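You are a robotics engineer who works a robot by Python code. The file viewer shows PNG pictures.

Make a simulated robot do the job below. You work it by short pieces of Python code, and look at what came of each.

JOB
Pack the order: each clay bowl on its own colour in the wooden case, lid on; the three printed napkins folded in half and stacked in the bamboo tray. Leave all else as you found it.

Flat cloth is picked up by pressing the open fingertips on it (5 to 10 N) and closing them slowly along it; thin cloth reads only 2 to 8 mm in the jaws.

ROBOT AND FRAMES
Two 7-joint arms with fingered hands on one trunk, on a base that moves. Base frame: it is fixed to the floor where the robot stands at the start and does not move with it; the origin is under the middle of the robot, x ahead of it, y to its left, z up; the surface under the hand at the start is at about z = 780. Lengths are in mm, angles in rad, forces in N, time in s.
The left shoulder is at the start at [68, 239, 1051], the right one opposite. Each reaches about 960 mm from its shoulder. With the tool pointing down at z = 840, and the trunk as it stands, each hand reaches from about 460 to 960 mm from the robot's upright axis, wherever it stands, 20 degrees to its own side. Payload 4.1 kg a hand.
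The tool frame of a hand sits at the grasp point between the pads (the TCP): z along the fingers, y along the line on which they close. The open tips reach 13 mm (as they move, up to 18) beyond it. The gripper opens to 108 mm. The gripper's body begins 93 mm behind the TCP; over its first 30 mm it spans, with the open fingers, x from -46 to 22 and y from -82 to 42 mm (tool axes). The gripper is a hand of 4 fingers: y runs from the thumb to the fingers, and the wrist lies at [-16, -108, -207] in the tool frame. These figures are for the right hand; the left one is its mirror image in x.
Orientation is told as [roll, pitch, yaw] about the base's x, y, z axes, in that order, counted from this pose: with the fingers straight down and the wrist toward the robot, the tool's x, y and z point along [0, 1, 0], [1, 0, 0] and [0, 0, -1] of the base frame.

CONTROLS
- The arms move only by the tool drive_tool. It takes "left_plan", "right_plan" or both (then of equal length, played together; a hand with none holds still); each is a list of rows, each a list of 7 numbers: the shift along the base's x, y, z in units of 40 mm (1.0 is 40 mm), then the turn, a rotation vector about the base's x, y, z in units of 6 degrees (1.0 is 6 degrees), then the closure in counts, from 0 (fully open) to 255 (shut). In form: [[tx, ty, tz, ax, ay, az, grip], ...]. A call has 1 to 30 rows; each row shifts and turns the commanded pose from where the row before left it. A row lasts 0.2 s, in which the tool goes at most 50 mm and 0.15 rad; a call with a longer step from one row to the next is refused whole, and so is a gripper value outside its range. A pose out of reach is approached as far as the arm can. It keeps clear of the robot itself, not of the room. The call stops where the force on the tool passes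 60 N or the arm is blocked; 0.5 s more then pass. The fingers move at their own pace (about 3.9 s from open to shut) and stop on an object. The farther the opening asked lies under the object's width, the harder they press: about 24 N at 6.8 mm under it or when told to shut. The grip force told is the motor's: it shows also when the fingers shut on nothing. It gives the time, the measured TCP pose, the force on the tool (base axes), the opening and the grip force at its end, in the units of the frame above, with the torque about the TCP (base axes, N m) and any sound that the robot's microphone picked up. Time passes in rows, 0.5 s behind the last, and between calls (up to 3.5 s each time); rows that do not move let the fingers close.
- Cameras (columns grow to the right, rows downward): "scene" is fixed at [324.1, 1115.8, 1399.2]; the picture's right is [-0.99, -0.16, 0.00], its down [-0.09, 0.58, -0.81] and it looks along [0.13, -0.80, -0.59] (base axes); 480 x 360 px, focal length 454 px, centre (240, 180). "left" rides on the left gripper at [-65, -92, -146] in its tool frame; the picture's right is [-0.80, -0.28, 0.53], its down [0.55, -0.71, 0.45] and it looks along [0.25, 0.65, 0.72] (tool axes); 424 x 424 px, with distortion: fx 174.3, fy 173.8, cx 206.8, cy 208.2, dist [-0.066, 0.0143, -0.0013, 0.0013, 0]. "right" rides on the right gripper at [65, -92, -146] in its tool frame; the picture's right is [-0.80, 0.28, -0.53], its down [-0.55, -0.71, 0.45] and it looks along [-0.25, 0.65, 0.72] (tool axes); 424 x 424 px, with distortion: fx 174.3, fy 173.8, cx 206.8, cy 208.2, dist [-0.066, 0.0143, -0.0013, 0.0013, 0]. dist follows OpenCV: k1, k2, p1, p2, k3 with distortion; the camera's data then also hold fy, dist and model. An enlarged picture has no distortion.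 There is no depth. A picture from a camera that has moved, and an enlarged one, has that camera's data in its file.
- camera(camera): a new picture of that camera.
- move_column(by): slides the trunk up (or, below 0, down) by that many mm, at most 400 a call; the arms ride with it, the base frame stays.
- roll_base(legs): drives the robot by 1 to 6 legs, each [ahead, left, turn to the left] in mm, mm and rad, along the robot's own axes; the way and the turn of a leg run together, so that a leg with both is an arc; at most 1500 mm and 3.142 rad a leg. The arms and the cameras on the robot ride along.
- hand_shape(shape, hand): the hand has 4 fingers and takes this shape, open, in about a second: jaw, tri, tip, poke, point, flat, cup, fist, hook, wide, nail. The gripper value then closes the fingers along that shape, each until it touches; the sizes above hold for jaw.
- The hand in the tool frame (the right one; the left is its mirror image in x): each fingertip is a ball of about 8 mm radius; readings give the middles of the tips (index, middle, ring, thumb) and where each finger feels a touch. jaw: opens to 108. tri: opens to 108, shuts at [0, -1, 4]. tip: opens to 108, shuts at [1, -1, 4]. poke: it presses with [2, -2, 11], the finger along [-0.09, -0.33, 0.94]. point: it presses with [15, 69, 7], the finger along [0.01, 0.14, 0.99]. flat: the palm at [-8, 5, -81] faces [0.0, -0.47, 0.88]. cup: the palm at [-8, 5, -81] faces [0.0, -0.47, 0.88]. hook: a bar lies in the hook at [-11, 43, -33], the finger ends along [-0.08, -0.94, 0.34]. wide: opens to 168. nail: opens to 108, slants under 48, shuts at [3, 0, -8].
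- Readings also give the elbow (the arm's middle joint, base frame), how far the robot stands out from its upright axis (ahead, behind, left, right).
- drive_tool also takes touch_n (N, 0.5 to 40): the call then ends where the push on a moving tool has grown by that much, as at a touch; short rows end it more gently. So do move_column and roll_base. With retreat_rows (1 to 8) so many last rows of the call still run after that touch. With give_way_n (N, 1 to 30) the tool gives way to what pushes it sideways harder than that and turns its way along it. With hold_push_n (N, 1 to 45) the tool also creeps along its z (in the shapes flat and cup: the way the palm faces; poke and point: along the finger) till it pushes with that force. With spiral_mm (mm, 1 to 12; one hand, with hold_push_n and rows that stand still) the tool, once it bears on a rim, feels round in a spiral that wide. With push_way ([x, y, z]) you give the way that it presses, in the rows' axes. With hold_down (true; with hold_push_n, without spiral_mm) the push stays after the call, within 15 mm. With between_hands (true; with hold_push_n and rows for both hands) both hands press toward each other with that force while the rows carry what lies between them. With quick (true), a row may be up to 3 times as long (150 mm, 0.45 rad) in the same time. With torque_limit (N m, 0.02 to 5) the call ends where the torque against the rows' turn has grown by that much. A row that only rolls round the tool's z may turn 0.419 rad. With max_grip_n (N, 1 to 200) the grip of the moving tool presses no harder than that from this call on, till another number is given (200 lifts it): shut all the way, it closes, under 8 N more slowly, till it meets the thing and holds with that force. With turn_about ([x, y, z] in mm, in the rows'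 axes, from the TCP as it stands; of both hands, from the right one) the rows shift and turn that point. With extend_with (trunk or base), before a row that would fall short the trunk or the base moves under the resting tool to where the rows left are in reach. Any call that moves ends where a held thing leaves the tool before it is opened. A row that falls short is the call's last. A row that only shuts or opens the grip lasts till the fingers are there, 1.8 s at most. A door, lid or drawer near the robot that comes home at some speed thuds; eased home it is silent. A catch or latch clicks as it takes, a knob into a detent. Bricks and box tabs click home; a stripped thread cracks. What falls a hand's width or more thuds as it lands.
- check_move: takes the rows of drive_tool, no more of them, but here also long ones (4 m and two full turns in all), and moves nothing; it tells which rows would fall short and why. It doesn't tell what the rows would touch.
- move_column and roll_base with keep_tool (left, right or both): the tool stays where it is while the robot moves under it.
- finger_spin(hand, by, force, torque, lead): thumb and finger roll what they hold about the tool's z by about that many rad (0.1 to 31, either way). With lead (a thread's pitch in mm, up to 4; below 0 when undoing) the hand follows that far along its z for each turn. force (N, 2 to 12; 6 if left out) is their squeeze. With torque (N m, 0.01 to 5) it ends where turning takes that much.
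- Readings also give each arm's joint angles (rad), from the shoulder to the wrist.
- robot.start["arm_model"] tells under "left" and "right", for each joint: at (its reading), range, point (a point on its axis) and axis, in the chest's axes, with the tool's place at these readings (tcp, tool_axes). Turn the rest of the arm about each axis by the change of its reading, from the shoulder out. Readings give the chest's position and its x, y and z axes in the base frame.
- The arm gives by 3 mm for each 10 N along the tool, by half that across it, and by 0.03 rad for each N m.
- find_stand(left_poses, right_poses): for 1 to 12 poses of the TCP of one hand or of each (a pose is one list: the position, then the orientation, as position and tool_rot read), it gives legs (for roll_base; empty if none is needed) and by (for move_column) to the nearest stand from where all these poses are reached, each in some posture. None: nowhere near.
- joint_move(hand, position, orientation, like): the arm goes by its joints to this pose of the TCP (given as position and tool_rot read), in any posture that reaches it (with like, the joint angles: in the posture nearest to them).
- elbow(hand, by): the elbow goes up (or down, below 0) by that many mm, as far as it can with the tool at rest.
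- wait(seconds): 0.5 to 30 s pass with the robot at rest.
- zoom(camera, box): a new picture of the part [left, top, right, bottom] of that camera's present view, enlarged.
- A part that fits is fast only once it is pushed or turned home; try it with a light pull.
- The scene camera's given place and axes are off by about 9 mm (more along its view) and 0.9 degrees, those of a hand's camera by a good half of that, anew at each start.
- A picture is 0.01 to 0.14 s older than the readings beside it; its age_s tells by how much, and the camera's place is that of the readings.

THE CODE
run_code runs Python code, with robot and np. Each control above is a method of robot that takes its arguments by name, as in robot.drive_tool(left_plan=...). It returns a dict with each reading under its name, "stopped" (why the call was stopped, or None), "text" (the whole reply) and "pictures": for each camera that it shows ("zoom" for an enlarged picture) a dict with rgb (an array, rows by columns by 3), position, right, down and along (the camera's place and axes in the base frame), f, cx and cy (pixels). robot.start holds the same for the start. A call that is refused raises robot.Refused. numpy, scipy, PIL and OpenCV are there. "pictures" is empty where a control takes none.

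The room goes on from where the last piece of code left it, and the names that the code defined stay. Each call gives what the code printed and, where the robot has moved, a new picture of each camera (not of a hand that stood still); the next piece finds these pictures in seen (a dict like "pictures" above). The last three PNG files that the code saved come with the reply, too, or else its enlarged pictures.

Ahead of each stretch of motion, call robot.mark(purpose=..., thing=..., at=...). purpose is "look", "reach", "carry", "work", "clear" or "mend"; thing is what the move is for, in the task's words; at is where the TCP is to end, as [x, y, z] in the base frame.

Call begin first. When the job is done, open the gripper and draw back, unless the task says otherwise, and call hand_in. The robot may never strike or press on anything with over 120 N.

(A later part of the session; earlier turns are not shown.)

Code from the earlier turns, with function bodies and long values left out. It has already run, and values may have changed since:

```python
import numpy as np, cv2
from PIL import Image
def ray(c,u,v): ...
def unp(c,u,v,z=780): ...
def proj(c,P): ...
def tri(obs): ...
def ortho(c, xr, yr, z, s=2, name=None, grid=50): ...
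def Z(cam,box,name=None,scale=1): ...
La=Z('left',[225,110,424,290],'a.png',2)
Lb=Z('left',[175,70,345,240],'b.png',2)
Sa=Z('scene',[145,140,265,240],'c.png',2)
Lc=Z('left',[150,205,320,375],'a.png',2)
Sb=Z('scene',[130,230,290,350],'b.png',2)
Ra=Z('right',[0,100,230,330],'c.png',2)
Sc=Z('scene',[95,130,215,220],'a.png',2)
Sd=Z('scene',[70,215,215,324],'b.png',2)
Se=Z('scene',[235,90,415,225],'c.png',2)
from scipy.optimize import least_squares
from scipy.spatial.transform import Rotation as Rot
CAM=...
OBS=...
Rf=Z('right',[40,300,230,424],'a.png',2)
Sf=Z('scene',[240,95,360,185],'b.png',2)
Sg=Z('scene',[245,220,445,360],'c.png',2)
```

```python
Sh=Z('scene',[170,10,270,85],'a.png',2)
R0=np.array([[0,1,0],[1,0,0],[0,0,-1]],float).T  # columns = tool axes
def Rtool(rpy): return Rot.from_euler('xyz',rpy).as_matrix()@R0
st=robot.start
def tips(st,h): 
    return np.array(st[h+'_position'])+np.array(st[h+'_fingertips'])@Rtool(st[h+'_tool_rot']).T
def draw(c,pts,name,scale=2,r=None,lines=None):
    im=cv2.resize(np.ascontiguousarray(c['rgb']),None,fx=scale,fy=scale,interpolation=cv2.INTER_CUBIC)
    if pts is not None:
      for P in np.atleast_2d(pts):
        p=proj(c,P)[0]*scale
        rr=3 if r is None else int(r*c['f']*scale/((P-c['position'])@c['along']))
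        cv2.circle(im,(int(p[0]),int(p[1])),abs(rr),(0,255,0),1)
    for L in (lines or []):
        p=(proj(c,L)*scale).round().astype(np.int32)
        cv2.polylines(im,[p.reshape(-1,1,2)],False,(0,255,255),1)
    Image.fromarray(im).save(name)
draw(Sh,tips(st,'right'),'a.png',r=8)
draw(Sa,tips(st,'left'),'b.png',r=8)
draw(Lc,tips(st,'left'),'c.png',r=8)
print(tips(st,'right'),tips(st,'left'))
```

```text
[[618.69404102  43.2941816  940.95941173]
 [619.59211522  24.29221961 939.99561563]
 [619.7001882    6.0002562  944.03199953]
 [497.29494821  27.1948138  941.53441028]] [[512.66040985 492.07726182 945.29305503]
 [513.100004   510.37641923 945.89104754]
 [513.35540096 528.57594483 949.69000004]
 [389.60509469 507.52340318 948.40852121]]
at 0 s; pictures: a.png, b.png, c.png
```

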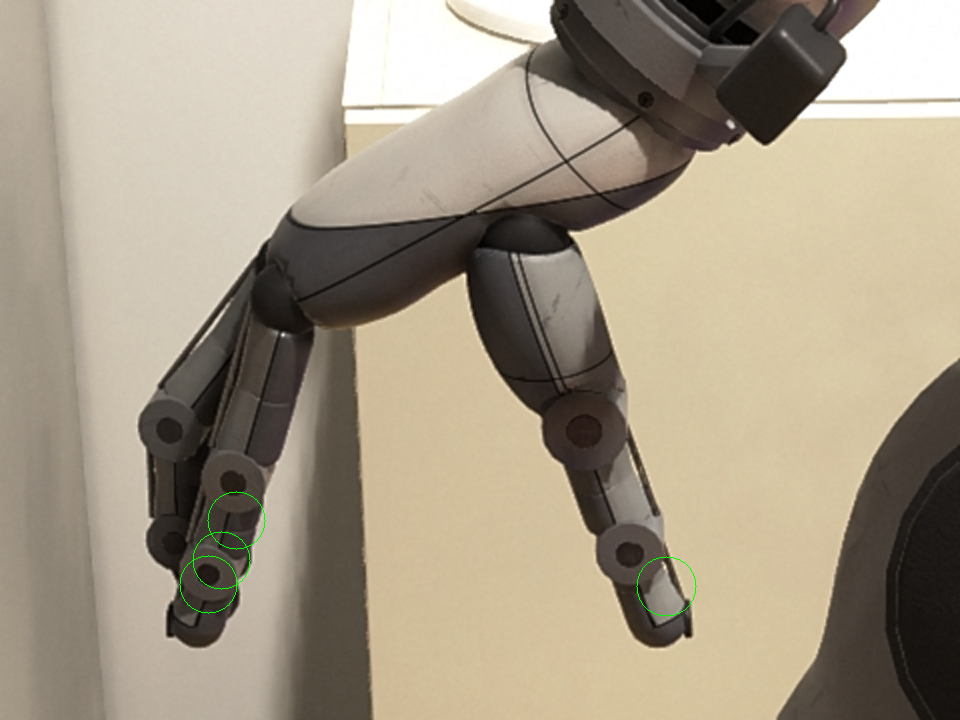

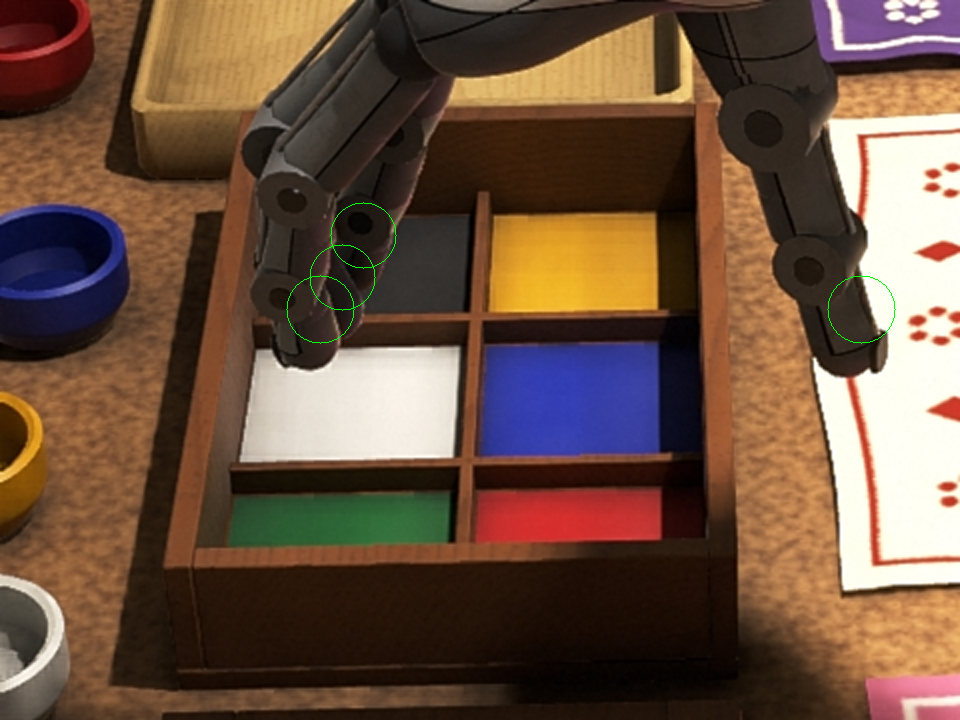

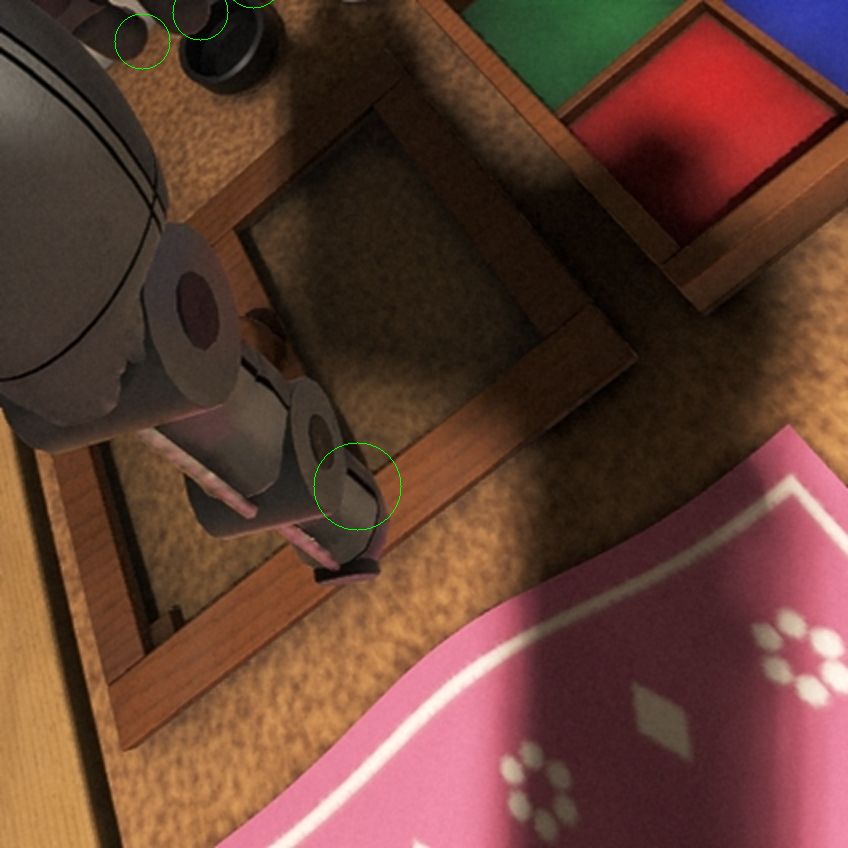

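```python
CAM.update(Sf=('scene',Sf),Sg=('scene',Sg),Sh=('scene',Sh),Rf=('right',Rf))
OBS.update({
'v_f1':dict(Rf=(139,559),Sf=(200,369)),
'v_d1':dict(Rf=(310,561),Sf=(187,299)),
'v_f2':dict(Rf=(236,785),Sf=(310,301)),
'v_c':dict(Rf=(69,412),Sf=(118,412)),
})
TL=tips(st,'left');TR=tips(st,'right')
KN=[('Sh',198,619,TR[0]),('Sh',658,619,TR[3]),('Sa',306,338,TL[2]),('Sa',846,344,TL[3]),
    ('Lc',345,525,TL[3]),('Lb',108,645,TL[0]),('Lb',52,682,TL[1]),('Lc',120,32,TL[2]),
    ('Ra',717,765,TR[3]),('Rf',686,328,TR[3]),('Ra',795,372,TR[0]),('Ra',830,395,TR[1])]
def corr(c,d):
    # d: shift (cam axes), rotvec (cam axes)
    Rc=np.stack([c['right'],c['down'],c['along']],1)
    Rn=Rc@Rot.from_rotvec(d[3:]).as_matrix()
    o=dict(c); o['position']=c['position']+Rc@d[:3]; o['right'],o['down'],o['along']=Rn.T
    return o
names=list(OBS); 
P0=np.array([tri([(CAM[n][1],u/2,v/2) for n,(u,v) in OBS[k].items()])[0] for k in names])
idx={'scene':0,'left':1,'right':2}
def resid(x,verbose=False):
    D=x[:18].reshape(3,6); z0=x[18]; P=x[19:].reshape(-1,3); r=[]
    C={n:corr(c,D[idx[t]]) for n,(t,c) in CAM.items()}
    for k,p in zip(names,P):
        for n,(u,v) in OBS[k].items():
            e=(proj(C[n],p)[0]*2-[u,v]); r+=list(e/(3 if k in('red','blue','yellow','white','black','trayBL') else 2))
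            if verbose and np.abs(e).max()>4: print(k,n,e.round(1))
        if k.startswith('n_'): r.append((p[2]-z0-1.5)/0.8)
    pp=dict(zip(names,P))
    r.append((pp['caseFLb'][2]-z0)/0.7)
    for a,b in [('caseBL','caseBR'),('caseBL','caseFL'),('cross1','cross2'),('lidFR','lidFL'),('red','blue'),('blue','yellow'),('yellow','white'),('white','black'),('v_f1','v_d1'),('v_f1','v_f2')]:
        r.append((pp[a][2]-pp[b][2])/0.7)
    for n,u,v,p in KN:
        c=C[n]; dist=(p-c['position'])@c['along']
        e=(proj(c,p)[0]*2-[u,v])/2/c['f']*dist; r+=list(e/1.5)
        if verbose: print(n,e.round(1))
    r+=list(D[0,:3]/[5,5,9])+list(D[0,3:]/0.009)
    for i in (1,2): r+=list(D[i,:3]/[3,3,4])+list(D[i,3:]/0.006)
    r.append((z0-780)/5)
    return np.array(r)
x0=np.r_[np.zeros(18),780,P0.ravel()]
sol=least_squares(resid,x0,x_scale='jac',loss='soft_l1')
resid(sol.x,True)
D=sol.x[:18].reshape(3,6); print(D.round(4),sol.x[18])
PP=dict(zip(names,sol.x[19:].reshape(-1,3)))
for k,p in PP.items(): print(k,p.round(1))
```

```text
caseFL Sa [-8.9  0.4]
caseFL Lc [ 8.6 11.8]
Sh [ 0.3 -1. ]
Sh [ 0.2 -0.4]
Sa [0.3 0.5]
Sa [ 1.2 -0.8]
Lc [-1.2 -1.2]
Lb [0.5 0.1]
Lb [0.4 0. ]
Lc [0.2 1. ]
Ra [-0.1 -2.1]
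Rf [ 0.3 -3.2]
Ra [-1.3  0.5]
Ra [0.1 2.2]
[[ 3.21860e+00 -4.18890e+00  3.46600e+00  3.90000e-03 -9.00000e-04
  -3.00000e-04]
 [ 3.68250e+00  1.34220e+00  1.13489e+01 -1.50000e-03  8.00000e-04
  -6.60000e-03]
 [-2.00600e-01 -3.08090e+00  3.82830e+00 -3.80000e-03 -1.30000e-03
   2.90000e-03]] 782.1210259031135
caseBL [577.7 473.  824.9]
caseBR [619.6 250.1 824.6]
caseFL [428.4 445.7 825.3]
cross1 [515.9 383.9 798.8]
cross2 [529.1 313.7 799. ]
caseFLb [425.9 445.1 782.6]
n_wFL [401.5 406.9 783.5]
n_pFR [390.3 442.3 783.5]
n_wf1 [370.1 357.6 783.8]
n_pf1 [343.3 472.3 783.6]
n_pf2 [336.2 555.9 783.1]
n_pd1 [340.9 514.5 783.6]
lidFR [421.6 469.2 795.6]
lidFL [380.3 692.2 795.7]
red [723.7 177.3 805.5]
blue [669.1 309.5 805.4]
yellow [663.5 407.1 805.3]
white [630.1 488.  805.3]
black [625.4 568.4 805.2]
trayBL [663.6 228.1 808.6]
v_f1 [418.4  82.5 783.9]
v_d1 [427.6  40.9 784.5]
v_f2 [386.6  31.8 783.7]
v_c [440.6 119.  787.1]
at 0 s; pictures: none, as the robot has not moved
```

```python
def CC(c,t): return corr(c,D[idx[t]])
C={n:CC(c,t) for n,(t,c) in CAM.items()}
TH=np.radians(10.5)
Ea=np.array([np.cos(TH),np.sin(TH),0]);Eb=np.array([-np.sin(TH),np.cos(TH),0]);Ez=np.array([0,0,1.])
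def toW(P): P=np.array(P,float); return np.stack([P@Ea,P@Eb,P@Ez],-1)
def W(a,b,z): return a*Ea+b*Eb+z*Ez
def U(n,u,v,z): 
    c=C[n] if isinstance(n,str) else n
    return toW(unp(c,u/2,v/2,z)).round(1)
for k,p in PP.items(): print(k,toW(p).round(1))
print('rims')
for k,n,pts in [('red','Sc',[(283,110),(448,98),(366,62),(366,146)]),('blue','Sc',[(303,368),(488,352),(396,307),(396,412)]),('yellow','Sc',[(195,585),(397,560),(300,510),(292,633)]),
   ('white','Sd',[(333,100),(514,78),(430,30),(418,149)]),('black','Sd',[(243,300),(435,272),(345,219),(333,354)]),('green','Sd',[(228,580),(441,548),(342,482),(327,645)])]:
    Q=np.array([U(n,u,v,805.3) for u,v in pts]); 
    A=np.c_[2*Q[:,:2],np.ones(4)]; s=np.linalg.lstsq(A,(Q[:,:2]**2).sum(1),rcond=None)[0]
    print(k,s[:2].round(1),'d',(2*np.sqrt(s[2]+s[0]**2+s[1]**2)).round(1))
print('case top',[U('Sa',*p,824.7) for p in [(164,567),(737,557),(717,103),(196,548),(708,541),(696,120)]])
print('case top L',[U('La',*p,824.7) for p in [(28,428),(410,86),(46,428),(412,100),(822,215),(265,657)]])
print('yellow floor',[U('La',*p,790) for p in [(570,222),(412,165),(176,372),(291,271),(425,345)]],[U('Sa',*p,790) for p in [(492,212),(253,349),(484,344)]])
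print(tri([(C['La'],570/2,222/2),(C['Sa'],492/2,212/2)]),tri([(C['La'],425/2,345/2),(C['Sa'],484/2,344/2)]))
print('lid',[U('Sb',*p,795.7) for p in [(185,55),(667,44),(691,653),(85,668)]])
print('lid bar',[U('Sb',*p,795.7) for p in [(215,296),(608,286),(609,345),(208,353)]])
for z in (815,820,825,830): print('knob top',z,U('Sb',405,260,z),U('Sb',363,265,z),U('Sb',447,258,z))
print('lid feet',[U('Sb',*p,782) for p in [(103,686),(163,684),(615,675),(680,672)]],[U('Sb',*p,789) for p in [(214,588),(579,578)]])
print('tray',[U('Ra',*p,808.6) for p in [(373,233),(70,600),(835,768),(848,452)]])
print('pink',[U('Sg',*p,783.5) for p in [(66,117),(667,108),(880,626),(112,640)]])
print('white',[U('Se',*p,783.5) for p in [(108,704),(761,707),(635,357),(100,354)]],U('Ra',73,797,783.5))
print('purple',[U('Rf',*p,786) for p in [(44,362),(788,462)]],[U('Sf',*p,786) for p in [(101,428),(868,427),(560,73)]])
print('table edge',[U('Sg',*p,782) for p in [(660,0),(955,690),(0,708),(700,695)]],[U('Sc',*p,782) for p in [(290,0),(50,715)]],U('Sd',0,640,782),U('Rf',830,330,782),U('Rf',802,845,782))
```

```text
caseBL [654.2 359.8 824.9]
caseBR [654.8 133.  824.6]
caseFL [502.5 360.2 825.3]
cross1 [577.2 283.4 798.8]
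cross2 [577.4 212.  799. ]
caseFLb [499.8 360.  782.6]
n_wFL [469.  326.9 783.5]
n_pFR [464.4 363.7 783.5]
n_wf1 [429.1 284.1 783.8]
n_pf1 [423.6 401.9 783.6]
n_pf2 [431.8 485.3 783.1]
n_pd1 [428.9 443.8 783.6]
lidFR [500.1 384.5 795.6]
lidFL [500.1 611.3 795.7]
red [743.9  42.4 805.5]
blue [714.2 182.3 805.4]
yellow [726.6 279.4 805.3]
white [708.5 365.  805.3]
black [718.5 444.9 805.2]
trayBL [694.1 103.4 808.6]
v_f1 [426.4   4.8 783.9]
v_d1 [427.9 -37.7 784.5]
v_f2 [385.9 -39.2 783.7]
v_c [454.9  36.7 787.1]
rims
red [744.3  41.3] d 51.7
blue [714.4 182.2] d 52.3
yellow [726.6 278.6] d 52.3
white [708.6 364.1] d 52.7
black [718.6 444. ] d 51.5
green [702.  539.3] d 51.4
case top [array([654.4, 359.4, 824.7]), array([500. , 359.3, 824.7]), array([500.4, 131.6, 824.7]), array([646.6, 351.7, 824.7]), array([507.7, 352.4, 824.7]), array([507.4, 141.6, 824.7])]
case top L [array([653. , 360.2, 824.7]), array([654.1, 133.5, 824.7]), array([645.7, 353.9, 824.7]), array([647.4, 139.7, 824.7]), array([508.7, 140.8, 824.7]), array([508. , 353.4, 824.7])]
yellow floor [array([573.8, 143.6, 790. ]), array([645.6, 142.5, 790. ]), array([645. , 286.7, 790. ]), array([645.3, 214.5, 790. ]), array([572.8, 215.6, 790. ])] [array([575., 142., 790.]), array([646.8, 215.5, 790. ]), array([575. , 214.8, 790. ])]
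(array([538.73033628, 245.35642756, 790.11711543]), [np.float64(0.709895642612167), np.float64(0.709895642612228)]) (array([525.58718503, 315.56127756, 789.03767182]), [np.float64(0.988776352105121), np.float64(0.9887763521051794)])
lid [array([654.9, 385.8, 795.7]), array([499.8, 384.8, 795.7]), array([500. , 611.3, 795.7]), array([654.2, 611.6, 795.7])]
lid bar [array([634.4, 488. , 795.7]), array([519.9, 487.2, 795.7]), array([519.8, 509.4, 795.7]), array([634.1, 509.3, 795.7])]
knob top 815 [577.8 493.3 815. ] [589.7 494.9 815. ] [565.8 492.9 815. ]
knob top 820 [577.3 497.9 820. ] [589.1 499.5 820. ] [565.4 497.5 820. ]
knob top 825 [576.8 502.5 825. ] [588.5 504.1 825. ] [565.  502.1 825. ]
knob top 830 [576.3 507.1 830. ] [587.9 508.7 830. ] [564.6 506.7 830. ]
lid feet [array([651.9, 607.6, 782. ]), array([636.4, 607.4, 782. ]), array([519.5, 607.8, 782. ]), array([502.6, 607.3, 782. ])] [array([625.1, 583.5, 789. ]), array([528.7, 582.9, 789. ])]
tray [array([692.7, 102.8, 808.6]), array([510.2, 102.8, 808.6]), array([ 511.3, -201.4,  808.6]), array([ 696.6, -197.9,  808.6])]
pink [array([464.1, 364. , 783.5]), array([213.2, 365.1, 783.5]), array([214.2, 613.1, 783.5]), array([464. , 611.7, 783.5])]
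white [array([469.1, 326.6, 783.5]), array([217.5, 334.9, 783.5]), array([209.1,  87. , 783.5]), array([459.6,  77.8, 783.5])] [460.9  76.2 783.5]
purple [array([464.6,  48.3, 786. ]), array([ 464.5, -201.1,  786. ])] [array([460.9,  44.5, 786. ]), array([215.4,  50.3, 786. ]), array([ 275.9, -203.5,  786. ])]
table edge [array([195.5, 293.2, 782. ]), array([198.1, 635.7, 782. ]), array([500.9, 634.1, 782. ]), array([279.4, 635.4, 782. ])] [array([789.5, -66.9, 782. ]), array([788.7, 308.2, 782. ])] [788.8 542.6 782. ] [ 512.6 -221.5  782. ] [ 366.  -221.5  782. ]
at 0 s; pictures: none, as the robot has not moved
```

```python
Z('scene',[280,0,480,150],'a.png',2)
Z('scene',[350,130,480,360],'b.png',2)
Z('left',[0,200,224,424],'c.png',2)
def rpy(phi,pitch=0,roll=0):
    R=Rot.from_euler('z',TH+np.radians(phi))*Rot.from_euler('y',np.radians(pitch))*Rot.from_euler('x',np.radians(roll))
    return R
def pose(a,b,z,phi,pitch=0,roll=0): return list(W(a,b,z))+list(rpy(phi,pitch,roll).as_euler('xyz'))
BOWL=dict(red=(744.1,41.8),blue=(714.3,182.2),yellow=(726.6,279.0),white=(708.5,364.5),black=(718.5,444.4),green=(702,539.5))
CELL=dict(green=(613,318.8),white=(613,247),black=(613,175),red=(541.5,318.8),blue=(541.5,247),yellow=(541.5,175))
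def row_to(h,p,stt=None,g=0):
    stt=stt or st
    dp=(np.array(p[:3])-np.array(stt[h+'_position']))/40
    dr=(Rot.from_euler('xyz',p[3:])*Rot.from_euler('xyz',stt[h+'_tool_rot']).inv()).as_rotvec()/np.radians(6)
    return list(dp)+list(dr)+[g]
for k in BOWL:
    for nm,(a,b) in (('pick',BOWL[k]),('place',CELL[k])):
        r=robot.check_move(left_plan=[row_to('left',pose(a,b,805,-45))])
        print(k,nm,r['text'][:200])
```

```text
red pick every row is in reach
left fingertips at the last pose, as now bent (base frame): [[768.0, 134.0, 802.0], [780.0, 149.0, 802.0], [790.0, 164.0, 806.0], [677.0, 216.0, 804.0]]
red place every row is in reach
left fingertips at the last pose, as now bent (base frame): [[518.0, 369.0, 802.0], [530.0, 384.0, 802.0], [540.0, 399.0, 806.0], [427.0, 452.0, 804.0]]
blue pick every row is in reach
left fingertips at the last pose, as now bent (base frame): [[713.0, 266.0, 802.0], [725.0, 281.0, 802.0], [735.0, 296.0, 806.0], [622.0, 349.0, 804.0]]
blue place every row is in reach
left fingertips at the last pose, as now bent (base frame): [[531.0, 299.0, 802.0], [543.0, 314.0, 802.0], [553.0, 329.0, 806.0], [440.0, 381.0, 804.0]]
yellow pick every row is in reach
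left fingertips at the last pose, as now bent (base frame): [[708.0, 364.0, 802.0], [719.0, 379.0, 802.0], [729.0, 394.0, 806.0], [616.0, 446.0, 804.0]]
yellow place every row is in reach
left fingertips at the last pose, as now bent (base frame): [[545.0, 228.0, 802.0], [556.0, 243.0, 802.0], [566.0, 258.0, 806.0], [453.0, 310.0, 804.0]]
white pick every row is in reach
left fingertips at the last pose, as now bent (base frame): [[674.0, 445.0, 802.0], [686.0, 460.0, 802.0], [696.0, 475.0, 806.0], [583.0, 527.0, 804.0]]
white place every row is in reach
left fingertips at the last pose, as now bent (base frame): [[602.0, 312.0, 802.0], [613.0, 327.0, 802.0], [623.0, 342.0, 806.0], [510.0, 394.0, 804.0]]
black pick every row is in reach
left fingertips at the last pose, as now bent (base frame): [[670.0, 525.0, 802.0], [681.0, 540.0, 802.0], [691.0, 555.0, 806.0], [578.0, 607.0, 804.0]]
black place every row is in reach
left fingertips at the last pose, as now bent (base frame): [[615.0, 241.0, 802.0], [626.0, 256.0, 802.0], [637.0, 271.0, 806.0], [523.0, 323.0, 804.0]]
green pick every row is in reach
left fingertips at the last pose, as now bent (base frame): [[636.0, 615.0, 802.0], [647.0, 631.0, 802.0], [658.0, 645.0, 806.0], [544.0, 698.0, 804.0]]
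green place every row is in reach
left fingertips at the last pose, as now bent (base frame): [[589.0, 382.0, 802.0], [600.0, 397.0, 802.0], [610.0, 412.0, 806.0], [497.0, 465.0, 804.0]]
at 0 s; pictures: scene, a.png, b.png, c.png
```

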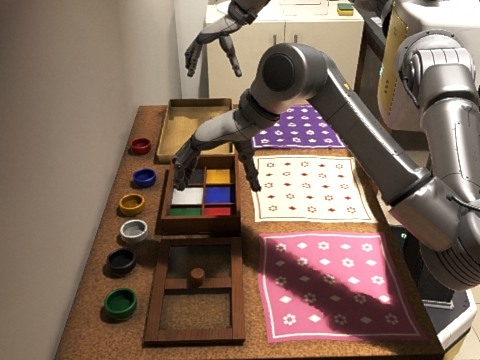

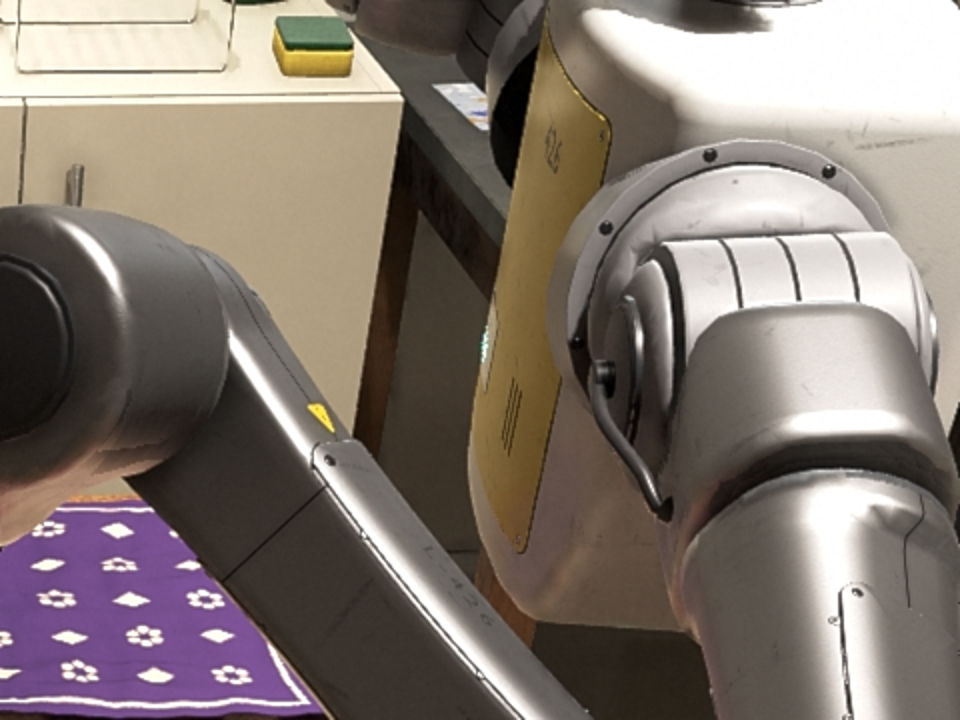

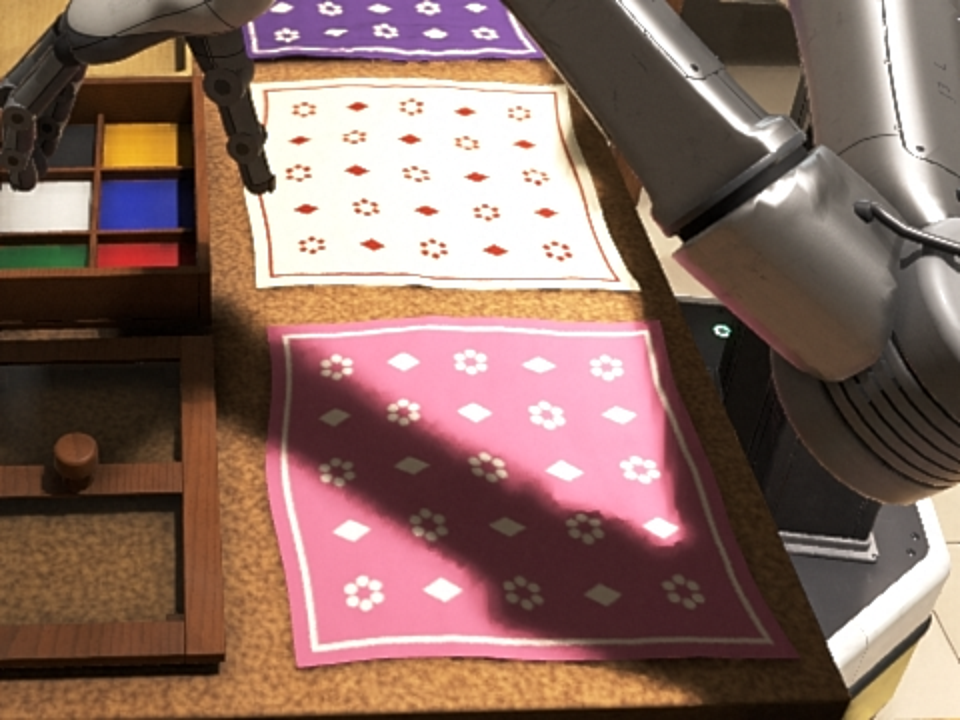

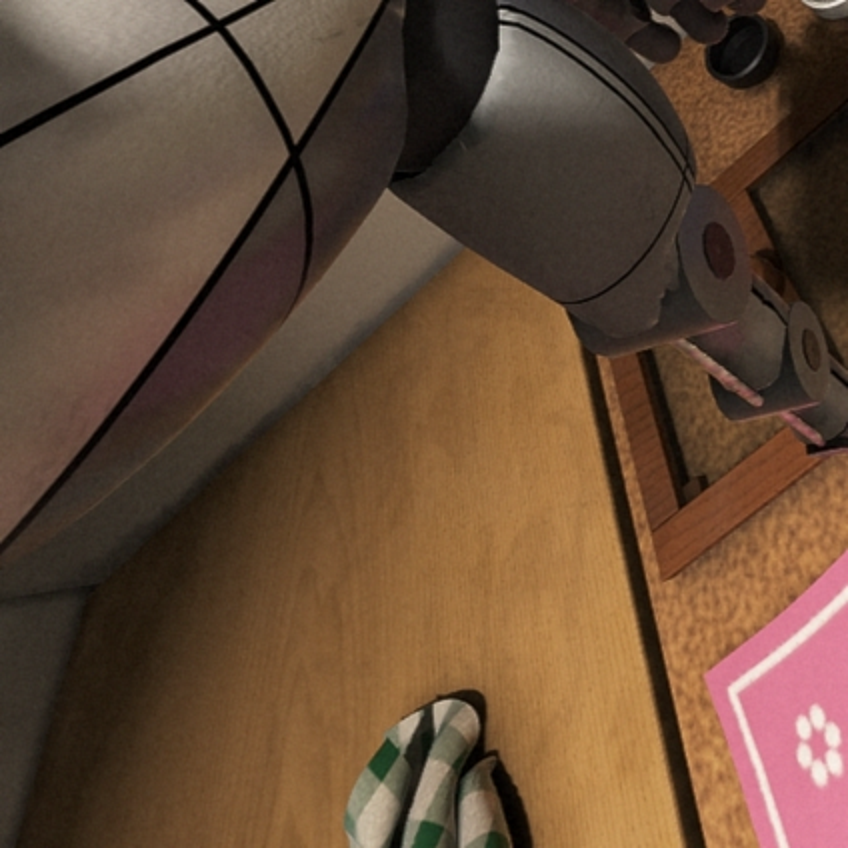

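```python
from scipy.spatial.transform import Slerp
def upd(r):
    global st
    st={**st,**{k:v for k,v in r.items() if k not in('pictures',)}}
    return r
def G(open_mm): return float(np.clip(255*(1-open_mm/108),0,255))
def cur(h): return np.array(st[h+'_position'],float), Rot.from_euler('xyz',st[h+'_tool_rot'])
def show(r,hs=('left',)):
    print('t',r.get('t'),'stopped',r.get('stopped'))
    for h in hs:
        if h+'_position' not in r: continue
        p=toW(r[h+'_position']); e=(Rot.from_euler('z',-TH)*Rot.from_euler('xyz',r[h+'_tool_rot'])).as_euler('xyz',degrees=True)
        print(h,'W',p.round(1),'rpy',e.round(1),'w',r[h+'_width'],'gf',r[h+'_finger_force'],'F',r[h+'_ft_force'],'T',r.get(h+'_torque'))
    for k in r:
        if any(s in k for s in('sound','touch','mean','heard')): print(k,r[k])
robot.mark(purpose='reach',thing='green clay bowl',at=list(W(*BOWL['green'],803)))
r=upd(robot.hand_shape(shape='tip',hand='left'))
print(r['text'])
c=CC(Z('scene',[160,95,290,200]),'scene'); draw(c,tips(st,'left'),'a.png',r=8)
```

```text
t: 0.9
left_position: [451.5, 500.7, 949.6]
left_tool_rot: [0.0, 0.005, -0.002]
left_ft_force: [0.0, -0.3, 0.7]
left_torque: [0.0, 0.08, 0.1]
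left_width: 103.7
left_finger_force: 0.1
left_shape: tip
left_fingertips: [[-1.2, 61.3, 3.8], [9.9, -4.4, -46.0], [27.4, -8.4, -56.7], [6.6, -61.7, 1.8]]
left_joint angles: [-0.098, 1.302, 0.593, 2.335, 1.332, -1.583, 0.571]
left_elbow: [75.0, 613.0, 964.0]
right_position: [557.8, 33.9, 944.2]
right_tool_rot: [-0.002, 0.002, 0.0]
right_ft_force: [-0.5, -0.4, 0.2]
right_torque: [0.04, -0.03, 0.07]
right_width: 107.9
right_finger_force: 0.1
right_shape: jaw
right_fingertips: [[9.2, 61.1, 2.9], [-9.8, 62.0, 3.9], [-28.1, 62.1, -0.1], [-6.9, -60.3, 2.6]]
right_joint angles: [1.702, 0.658, -1.201, 1.822, -1.97, 1.604, -1.641]
right_elbow: [456.0, -316.0, 1163.0]
trunk travel left (down, up): [-557.0, 383.0]
robot x, y, heading: [-0.5, -6.1, 0.0]
stands out: [640.0, 290.0, 690.0, 370.0]
chest position: [3.4, 2.0, 1050.4]
chest axes: [[1.0, 0.0, -0.0032], [0.0, 1.0, -0.0019], [0.0032, 0.0019, 1.0]]
at 1 s; pictures: scene, left, a.png
```

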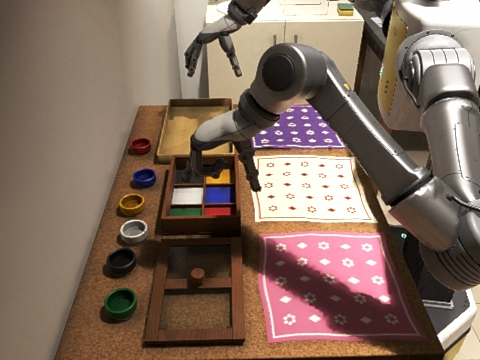

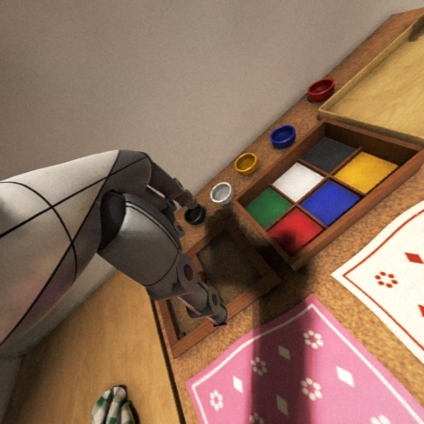

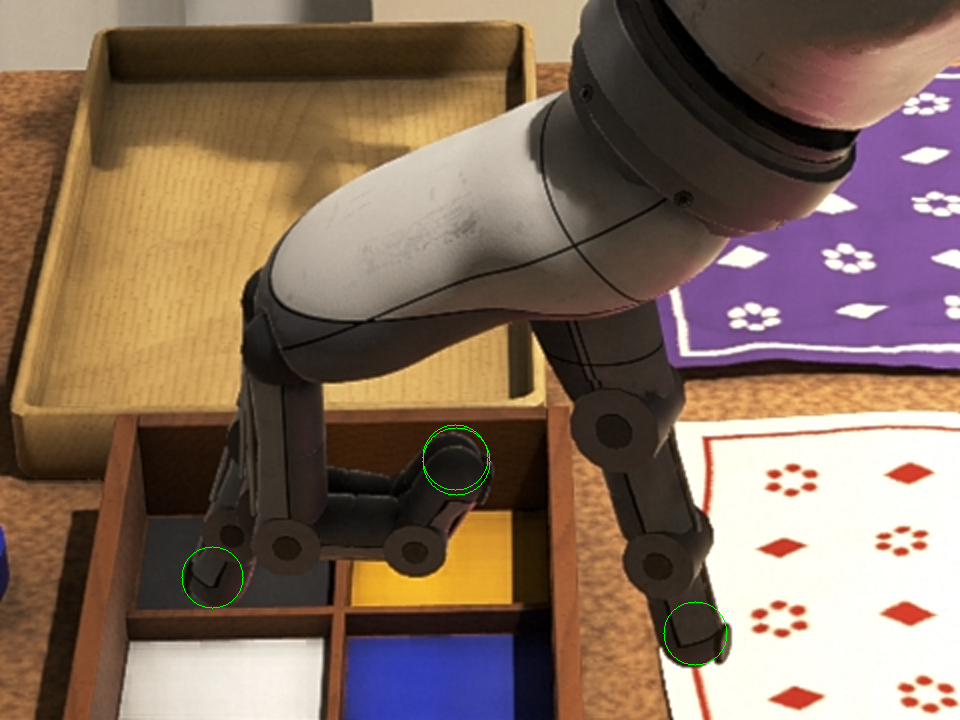

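```python
GR={'left':0.,'right':0.}
def dense(p0,R_0,g0,wps,blend=25):
    # wps: (pos, Rot or None, grip or None); corners rounded; returns samples of pos, rot, grip
    P=[np.array(p0,float)];Rs=[R_0];gs=[g0]
    for w in wps:
        P.append(np.array(w[0],float));Rs.append(w[1] if w[1] is not None else Rs[-1]);gs.append(w[2] if w[2] is not None else gs[-1])
    n=len(P)-1; N=200
    s=np.linspace(0,n,n*N+1); P=np.array(P)
    pos=np.stack([np.interp(s,np.arange(n+1),P[:,k]) for k in range(3)],1)
    for i in range(1,n):
        l0=np.linalg.norm(P[i]-P[i-1]);l1=np.linalg.norm(P[i+1]-P[i])
        if l0<1e-3 or l1<1e-3: continue
        bl=blend[i-1] if hasattr(blend,'__len__') else blend
        f0=min(bl/l0,0.5);f1=min(bl/l1,0.5)
        if bl<=0: continue
        A=P[i]+(P[i-1]-P[i])*f0;B=P[i]+(P[i+1]-P[i])*f1
        m=(s>=i-f0)&(s<=i+f1); t=np.where(s[m]<i,0.5*(s[m]-(i-f0))/f0,0.5+0.5*(s[m]-i)/f1)[:,None]
        pos[m]=(1-t)**2*A+2*t*(1-t)*P[i]+t*t*B
    rot=Slerp(np.arange(n+1),Rot.concatenate(Rs))(s)
    return pos,rot,np.interp(s,np.arange(n+1),gs)
def plan(ways,v=32,w=0.11,blend=25,nmin=2,gs=14,ease=True):
    # ways: {hand: waypoints}; same count for both hands
    Dn={h:dense(*cur(h),GR[h],ways[h],blend) for h in ways}
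    cost=0
    for h,(pos,rot,g) in Dn.items():
        c=np.maximum.reduce([np.linalg.norm(np.diff(pos,axis=0),axis=1)/v,(rot[1:]*rot[:-1].inv()).magnitude()/w,np.abs(np.diff(g))/gs])
        cost=np.maximum(cost,c)
    cum=np.r_[0,np.cumsum(cost+1e-9)]; T=cum[-1]
    ra=min(2.0,T) if ease else 0
    n=max(nmin,int(np.ceil(T+ra)))
    tt=np.linspace(0,n,n*50+1)
    vel=np.minimum(1,np.minimum(tt,n-tt)/min(2.0,n/2)) if ease else np.ones_like(tt)
    S=np.r_[0,np.cumsum((vel[1:]+vel[:-1])/2)]; S=S/S[-1]*T
    ii=np.interp(S[::50],cum,np.arange(len(cum)))
    out={}
    for h,(pos,rot,g) in Dn.items():
        k=np.arange(len(cum))
        p=np.stack([np.interp(ii,k,pos[:,j]) for j in range(3)],1); rr=Slerp(k,rot)(np.clip(ii,0,k[-1])); gg=np.interp(ii,k,g)
        out[h+'_plan']=[[float(x) for x in list((p[j+1]-p[j])/40)+list((rr[j+1]*rr[j].inv()).as_rotvec()/np.radians(6))+[np.clip(gg[j+1],0,255)]] for j in range(n)]
    return out
def drive(pl,quiet=False,**kw):
    r=upd(robot.drive_tool(**pl,**kw))
    for k in pl: GR[k[:-5]]=pl[k][-1][6]
    if not quiet: show(r,[k[:-5] for k in pl])
    return r
def go(ways,v=32,w=0.11,blend=25,nmin=2,gs=14,ease=True,**kw):
    pl=plan(ways,v,w,blend,nmin,gs,ease)
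    n=len(next(iter(pl.values()))); assert n<=30,n
    return drive(pl,**kw)
a,b=BOWL['green']
r=go({'left':[(W(a,b,845),rpy(-45),G(70))]})
print(r['text'])
cs=CC(Z('scene',[70,215,210,330]),'scene'); draw(cs,tips(st,'left'),'a.png',r=8)
cl=CC(Z('left',[130,150,290,310]),'left')
def circ(a,b,z,r): return np.array([W(a+r*np.cos(t),b+r*np.sin(t),z) for t in np.linspace(0,2*np.pi,50)])
draw(cl,tips(st,'left'),'b.png',r=8,lines=[circ(*BOWL[k],805.3,26) for k in ('green','black')])
```

```text
t 4.0 stopped None
left W [701.4 539.2 846.3] rpy [  0.1   0.1 -44.8] w 69.7 gf 0.0 F [-0.1, 0.5, -1.2] T [-0.28, -0.1, 0.2]
t: 4.0
left_position: [591.4, 658.0, 846.3]
left_tool_rot: [0.002, 0.002, -0.599]
left_ft_force: [-0.1, 0.5, -1.2]
left_torque: [-0.28, -0.1, 0.2]
left_width: 69.7
left_finger_force: 0.0
left_shape: tip
left_fingertips: [[-0.2, 43.4, 3.6], [9.2, -3.8, -51.0], [26.4, -7.2, -60.1], [5.3, -43.4, 3.3]]
left_joint angles: [0.454, 1.239, 0.073, 1.297, 1.562, -1.48, -0.696]
left_elbow: [206.0, 591.0, 965.0]
right_position: [557.8, 33.9, 944.2]
right_tool_rot: [-0.002, 0.002, 0.0]
right_ft_force: [-1.0, -0.6, 0.1]
right_torque: [0.04, -0.13, 0.09]
right_width: 107.9
right_finger_force: 0.0
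right_shape: jaw
right_fingertips: [[9.2, 61.1, 2.9], [-9.8, 62.0, 3.9], [-28.1, 62.1, -0.1], [-6.9, -60.3, 2.6]]
right_joint angles: [1.702, 0.658, -1.199, 1.826, -1.97, 1.604, -1.639]
right_elbow: [456.0, -317.0, 1163.0]
left joints allow a turn about the tool's z of: [0.698, -3.665]
trunk travel left (down, up): [-557.0, 383.0]
robot x, y, heading: [-0.5, -6.1, 0.0]
stands out: [650.0, 290.0, 780.0, 370.0]
chest position: [4.1, 2.4, 1050.4]
chest axes: [[1.0, 0.0, -0.0039], [0.0, 1.0, -0.0023], [0.0039, 0.0023, 1.0]]
at 4 s; pictures: scene, left, a.png, b.png
```

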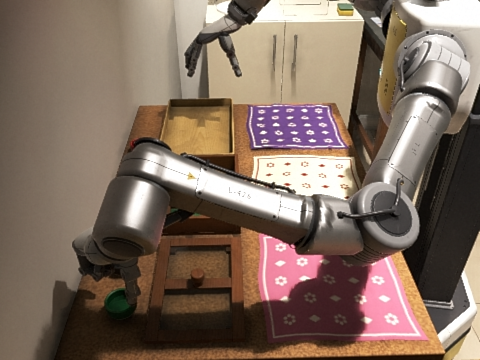

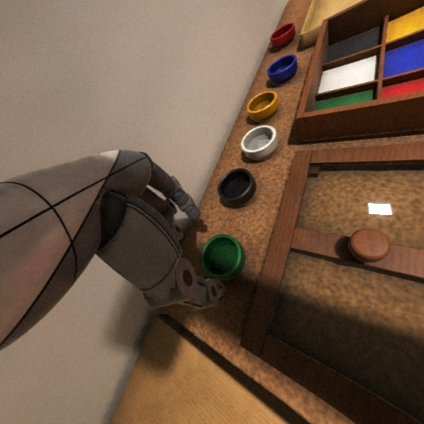

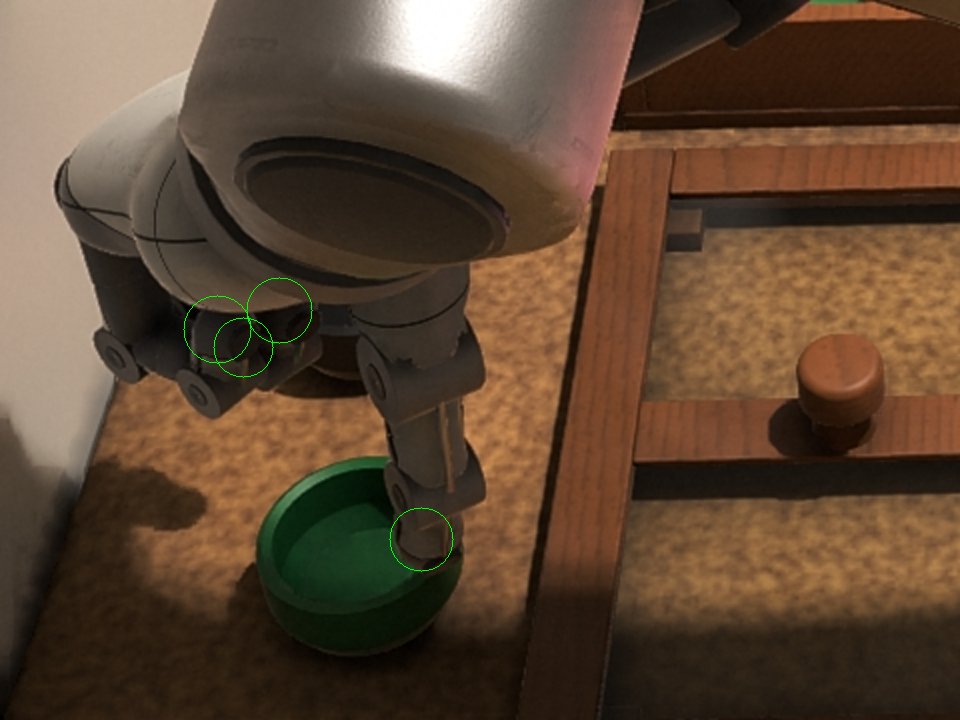

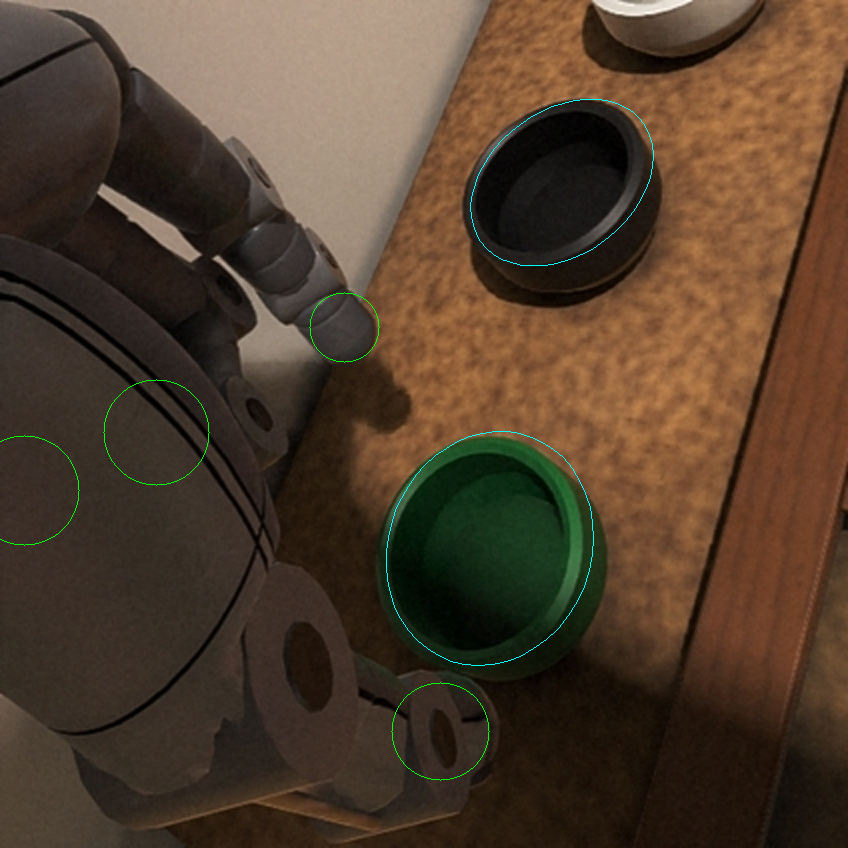

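```python
def shift(c,P,du,dv):
    p=proj(c,P)[0]; return toW(unp(c,p[0]+du/2,p[1]+dv/2,P[2])).round(1)
print(shift(cl,W(*BOWL['green'],805.3),-8,4.5),shift(cl,W(*BOWL['black'],805.3),-6,0))
def rect(a0,a1,b0,b1,z): return np.array([W(a0,b0,z),W(a1,b0,z),W(a1,b1,z),W(a0,b1,z),W(a0,b0,z)])
def caselines(): return [rect(500,654.5,133,360,824.7),rect(507.5,647,140.5,352.7,824.7),np.array([W(577.3,140.5,799),W(577.3,352.7,799)])]+[np.array([W(507.5,b,799),W(647,b,799)]) for b in (211.3,283)]
c1=CC(Z('left',[230,0,424,170]),'left'); draw(c1,None,'a.png',lines=caselines()+[circ(*BOWL[k],805.3,26) for k in BOWL])
c2=CC(Z('left',[240,140,424,380]),'left'); draw(c2,None,'b.png',lines=[rect(500,654.5,385,611.5,795.7),circ(577.2,498.3,820,12)])
c3=CC(Z('scene',[150,90,360,200],'c.png',2),'scene')
```

```text
[703.6 541.  805.3] [720.3 444.5 805.3]
at 4 s; pictures: a.png, b.png, c.png
```

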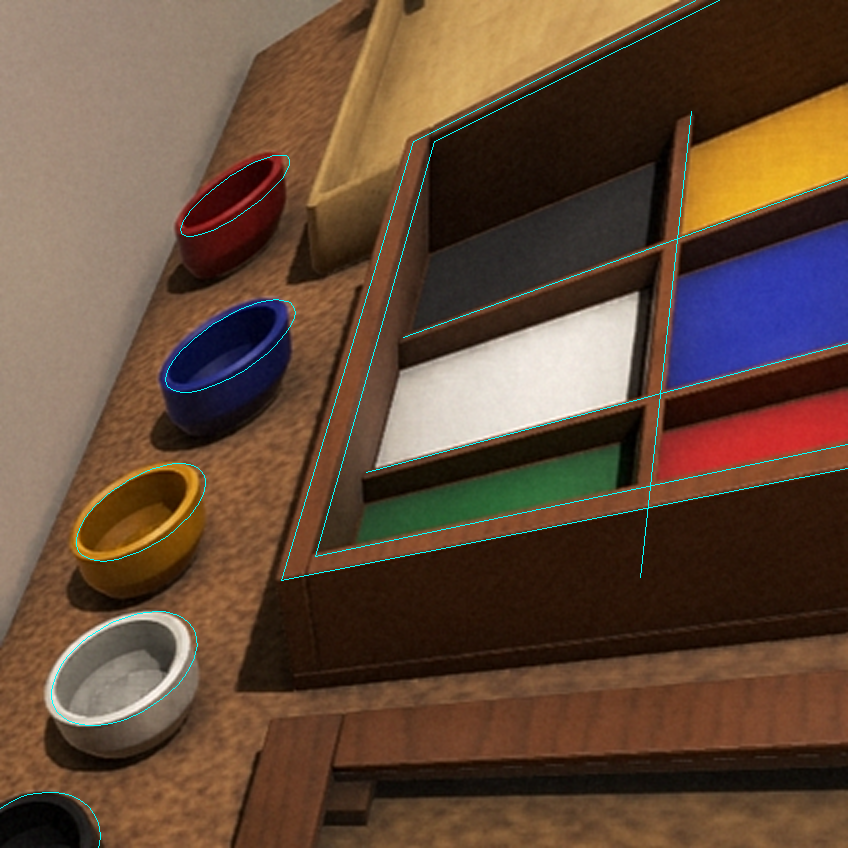

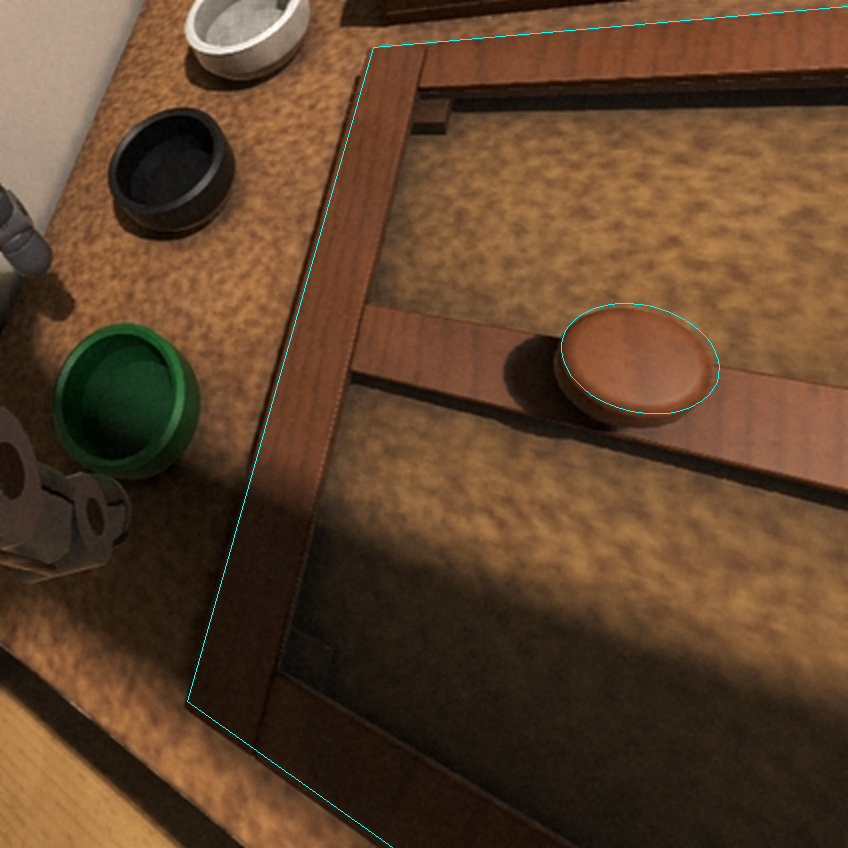

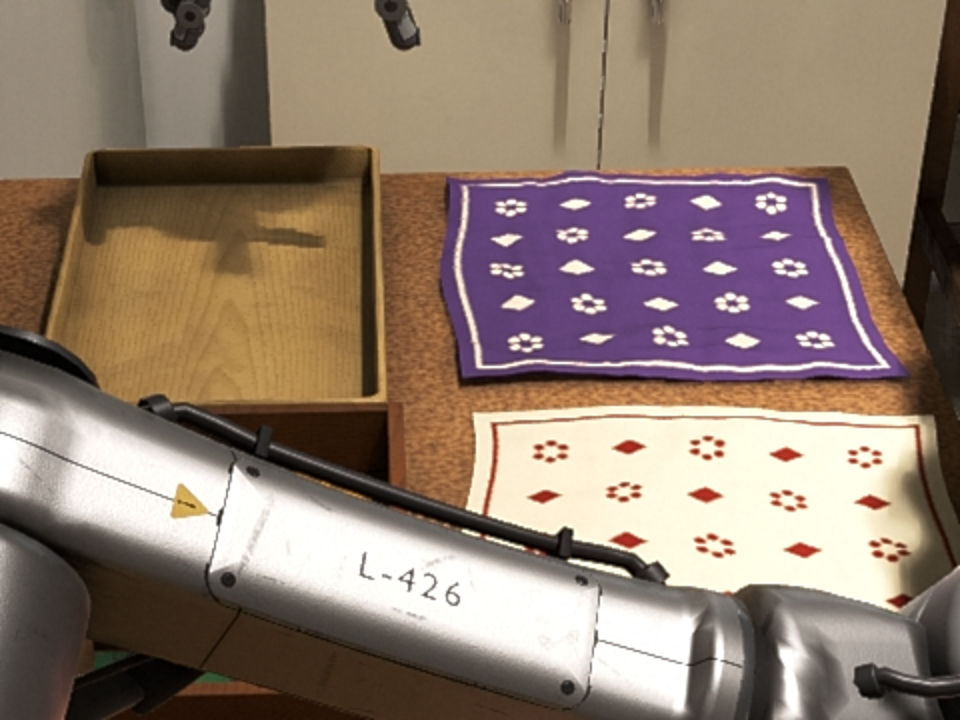

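```python
BOWL=dict(red=(745.5,42),blue=(715.6,182.4),yellow=(727.6,279.2),white=(709.7,364.7),black=(720,444.5),green=(703.3,540.6))
def tcp(a,b,z,R,off=(2.2,0,3.4)):
    # TCP that puts the pinch point (tool offset) at W(a,b,z)
    return W(a,b,z)-R.as_matrix()@R0@np.array(off,float)
def still(g,n=1): return [[0,0,0,0,0,0,float(g)]]*n
R=rpy(-45)
robot.mark(purpose='reach',thing='green clay bowl',at=list(tcp(*BOWL['green'],799.5,R)))
pl=plan({'left':[(tcp(*BOWL['green'],799.5,R),R,G(68))]},v=20)
pl['left_plan']+=still(255)
r=drive(pl,max_grip_n=10)
print(r['text'][:700])
cs=CC(Z('scene',[70,235,190,330]),'scene'); draw(cs,tips(st,'left'),'a.png',r=8)
cl=CC(Z('left',[150,180,270,300]),'left'); draw(cl,tips(st,'left'),'b.png',r=8,lines=[circ(*BOWL['green'],805.3,26)])
```

```text
t 7.2 stopped None
left W [701.9 538.8 803.4] rpy [ -0.1   0.1 -45.3] w 43.6 gf 9.8 F [0.1, -1.3, 1.2] T [0.19, 0.1, 0.15]
left_touch [[0.0, 20.8, 3.0], None, None, [3.4, -27.9, 2.0]]
t: 7.2
left_position: [592.0, 657.7, 803.4]
left_tool_rot: [-0.002, 0.002, -0.607]
left_ft_force: [0.1, -1.3, 1.2]
left_torque: [0.19, 0.1, 0.15]
left_width: 43.6
left_finger_force: 9.8
left_shape: tip
left_fingertips: [[-0.6, 25.0, 3.8], [9.2, -3.7, -58.0], [26.6, -7.6, -66.3], [3.6, -33.4, 2.7]]
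left_touch: [[0.0, 20.8, 3.0], -, -, [3.4, -27.9, 2.0]]
left_joint angles: [0.419, 1.192, 0.063, 1.278, 1.541, -1.435, -0.745]
left_elbow: [205.0, 585.0, 945.0]
right_position: [557.8, 33.9, 944.2]
right_tool_rot: [-0.002, 0.002, 0.0]
right_ft_force: [-0.8, -0.6, -0.1]
right_torque: [0.05, -0.12, 0.1]
right_width: 107.9
right_finger_force: 0.1
right_shape: jaw
right_fingertips: [[9.2, 61.1, 2.9], [
at 7 s; pictures: scene, left, a.png, b.png
```

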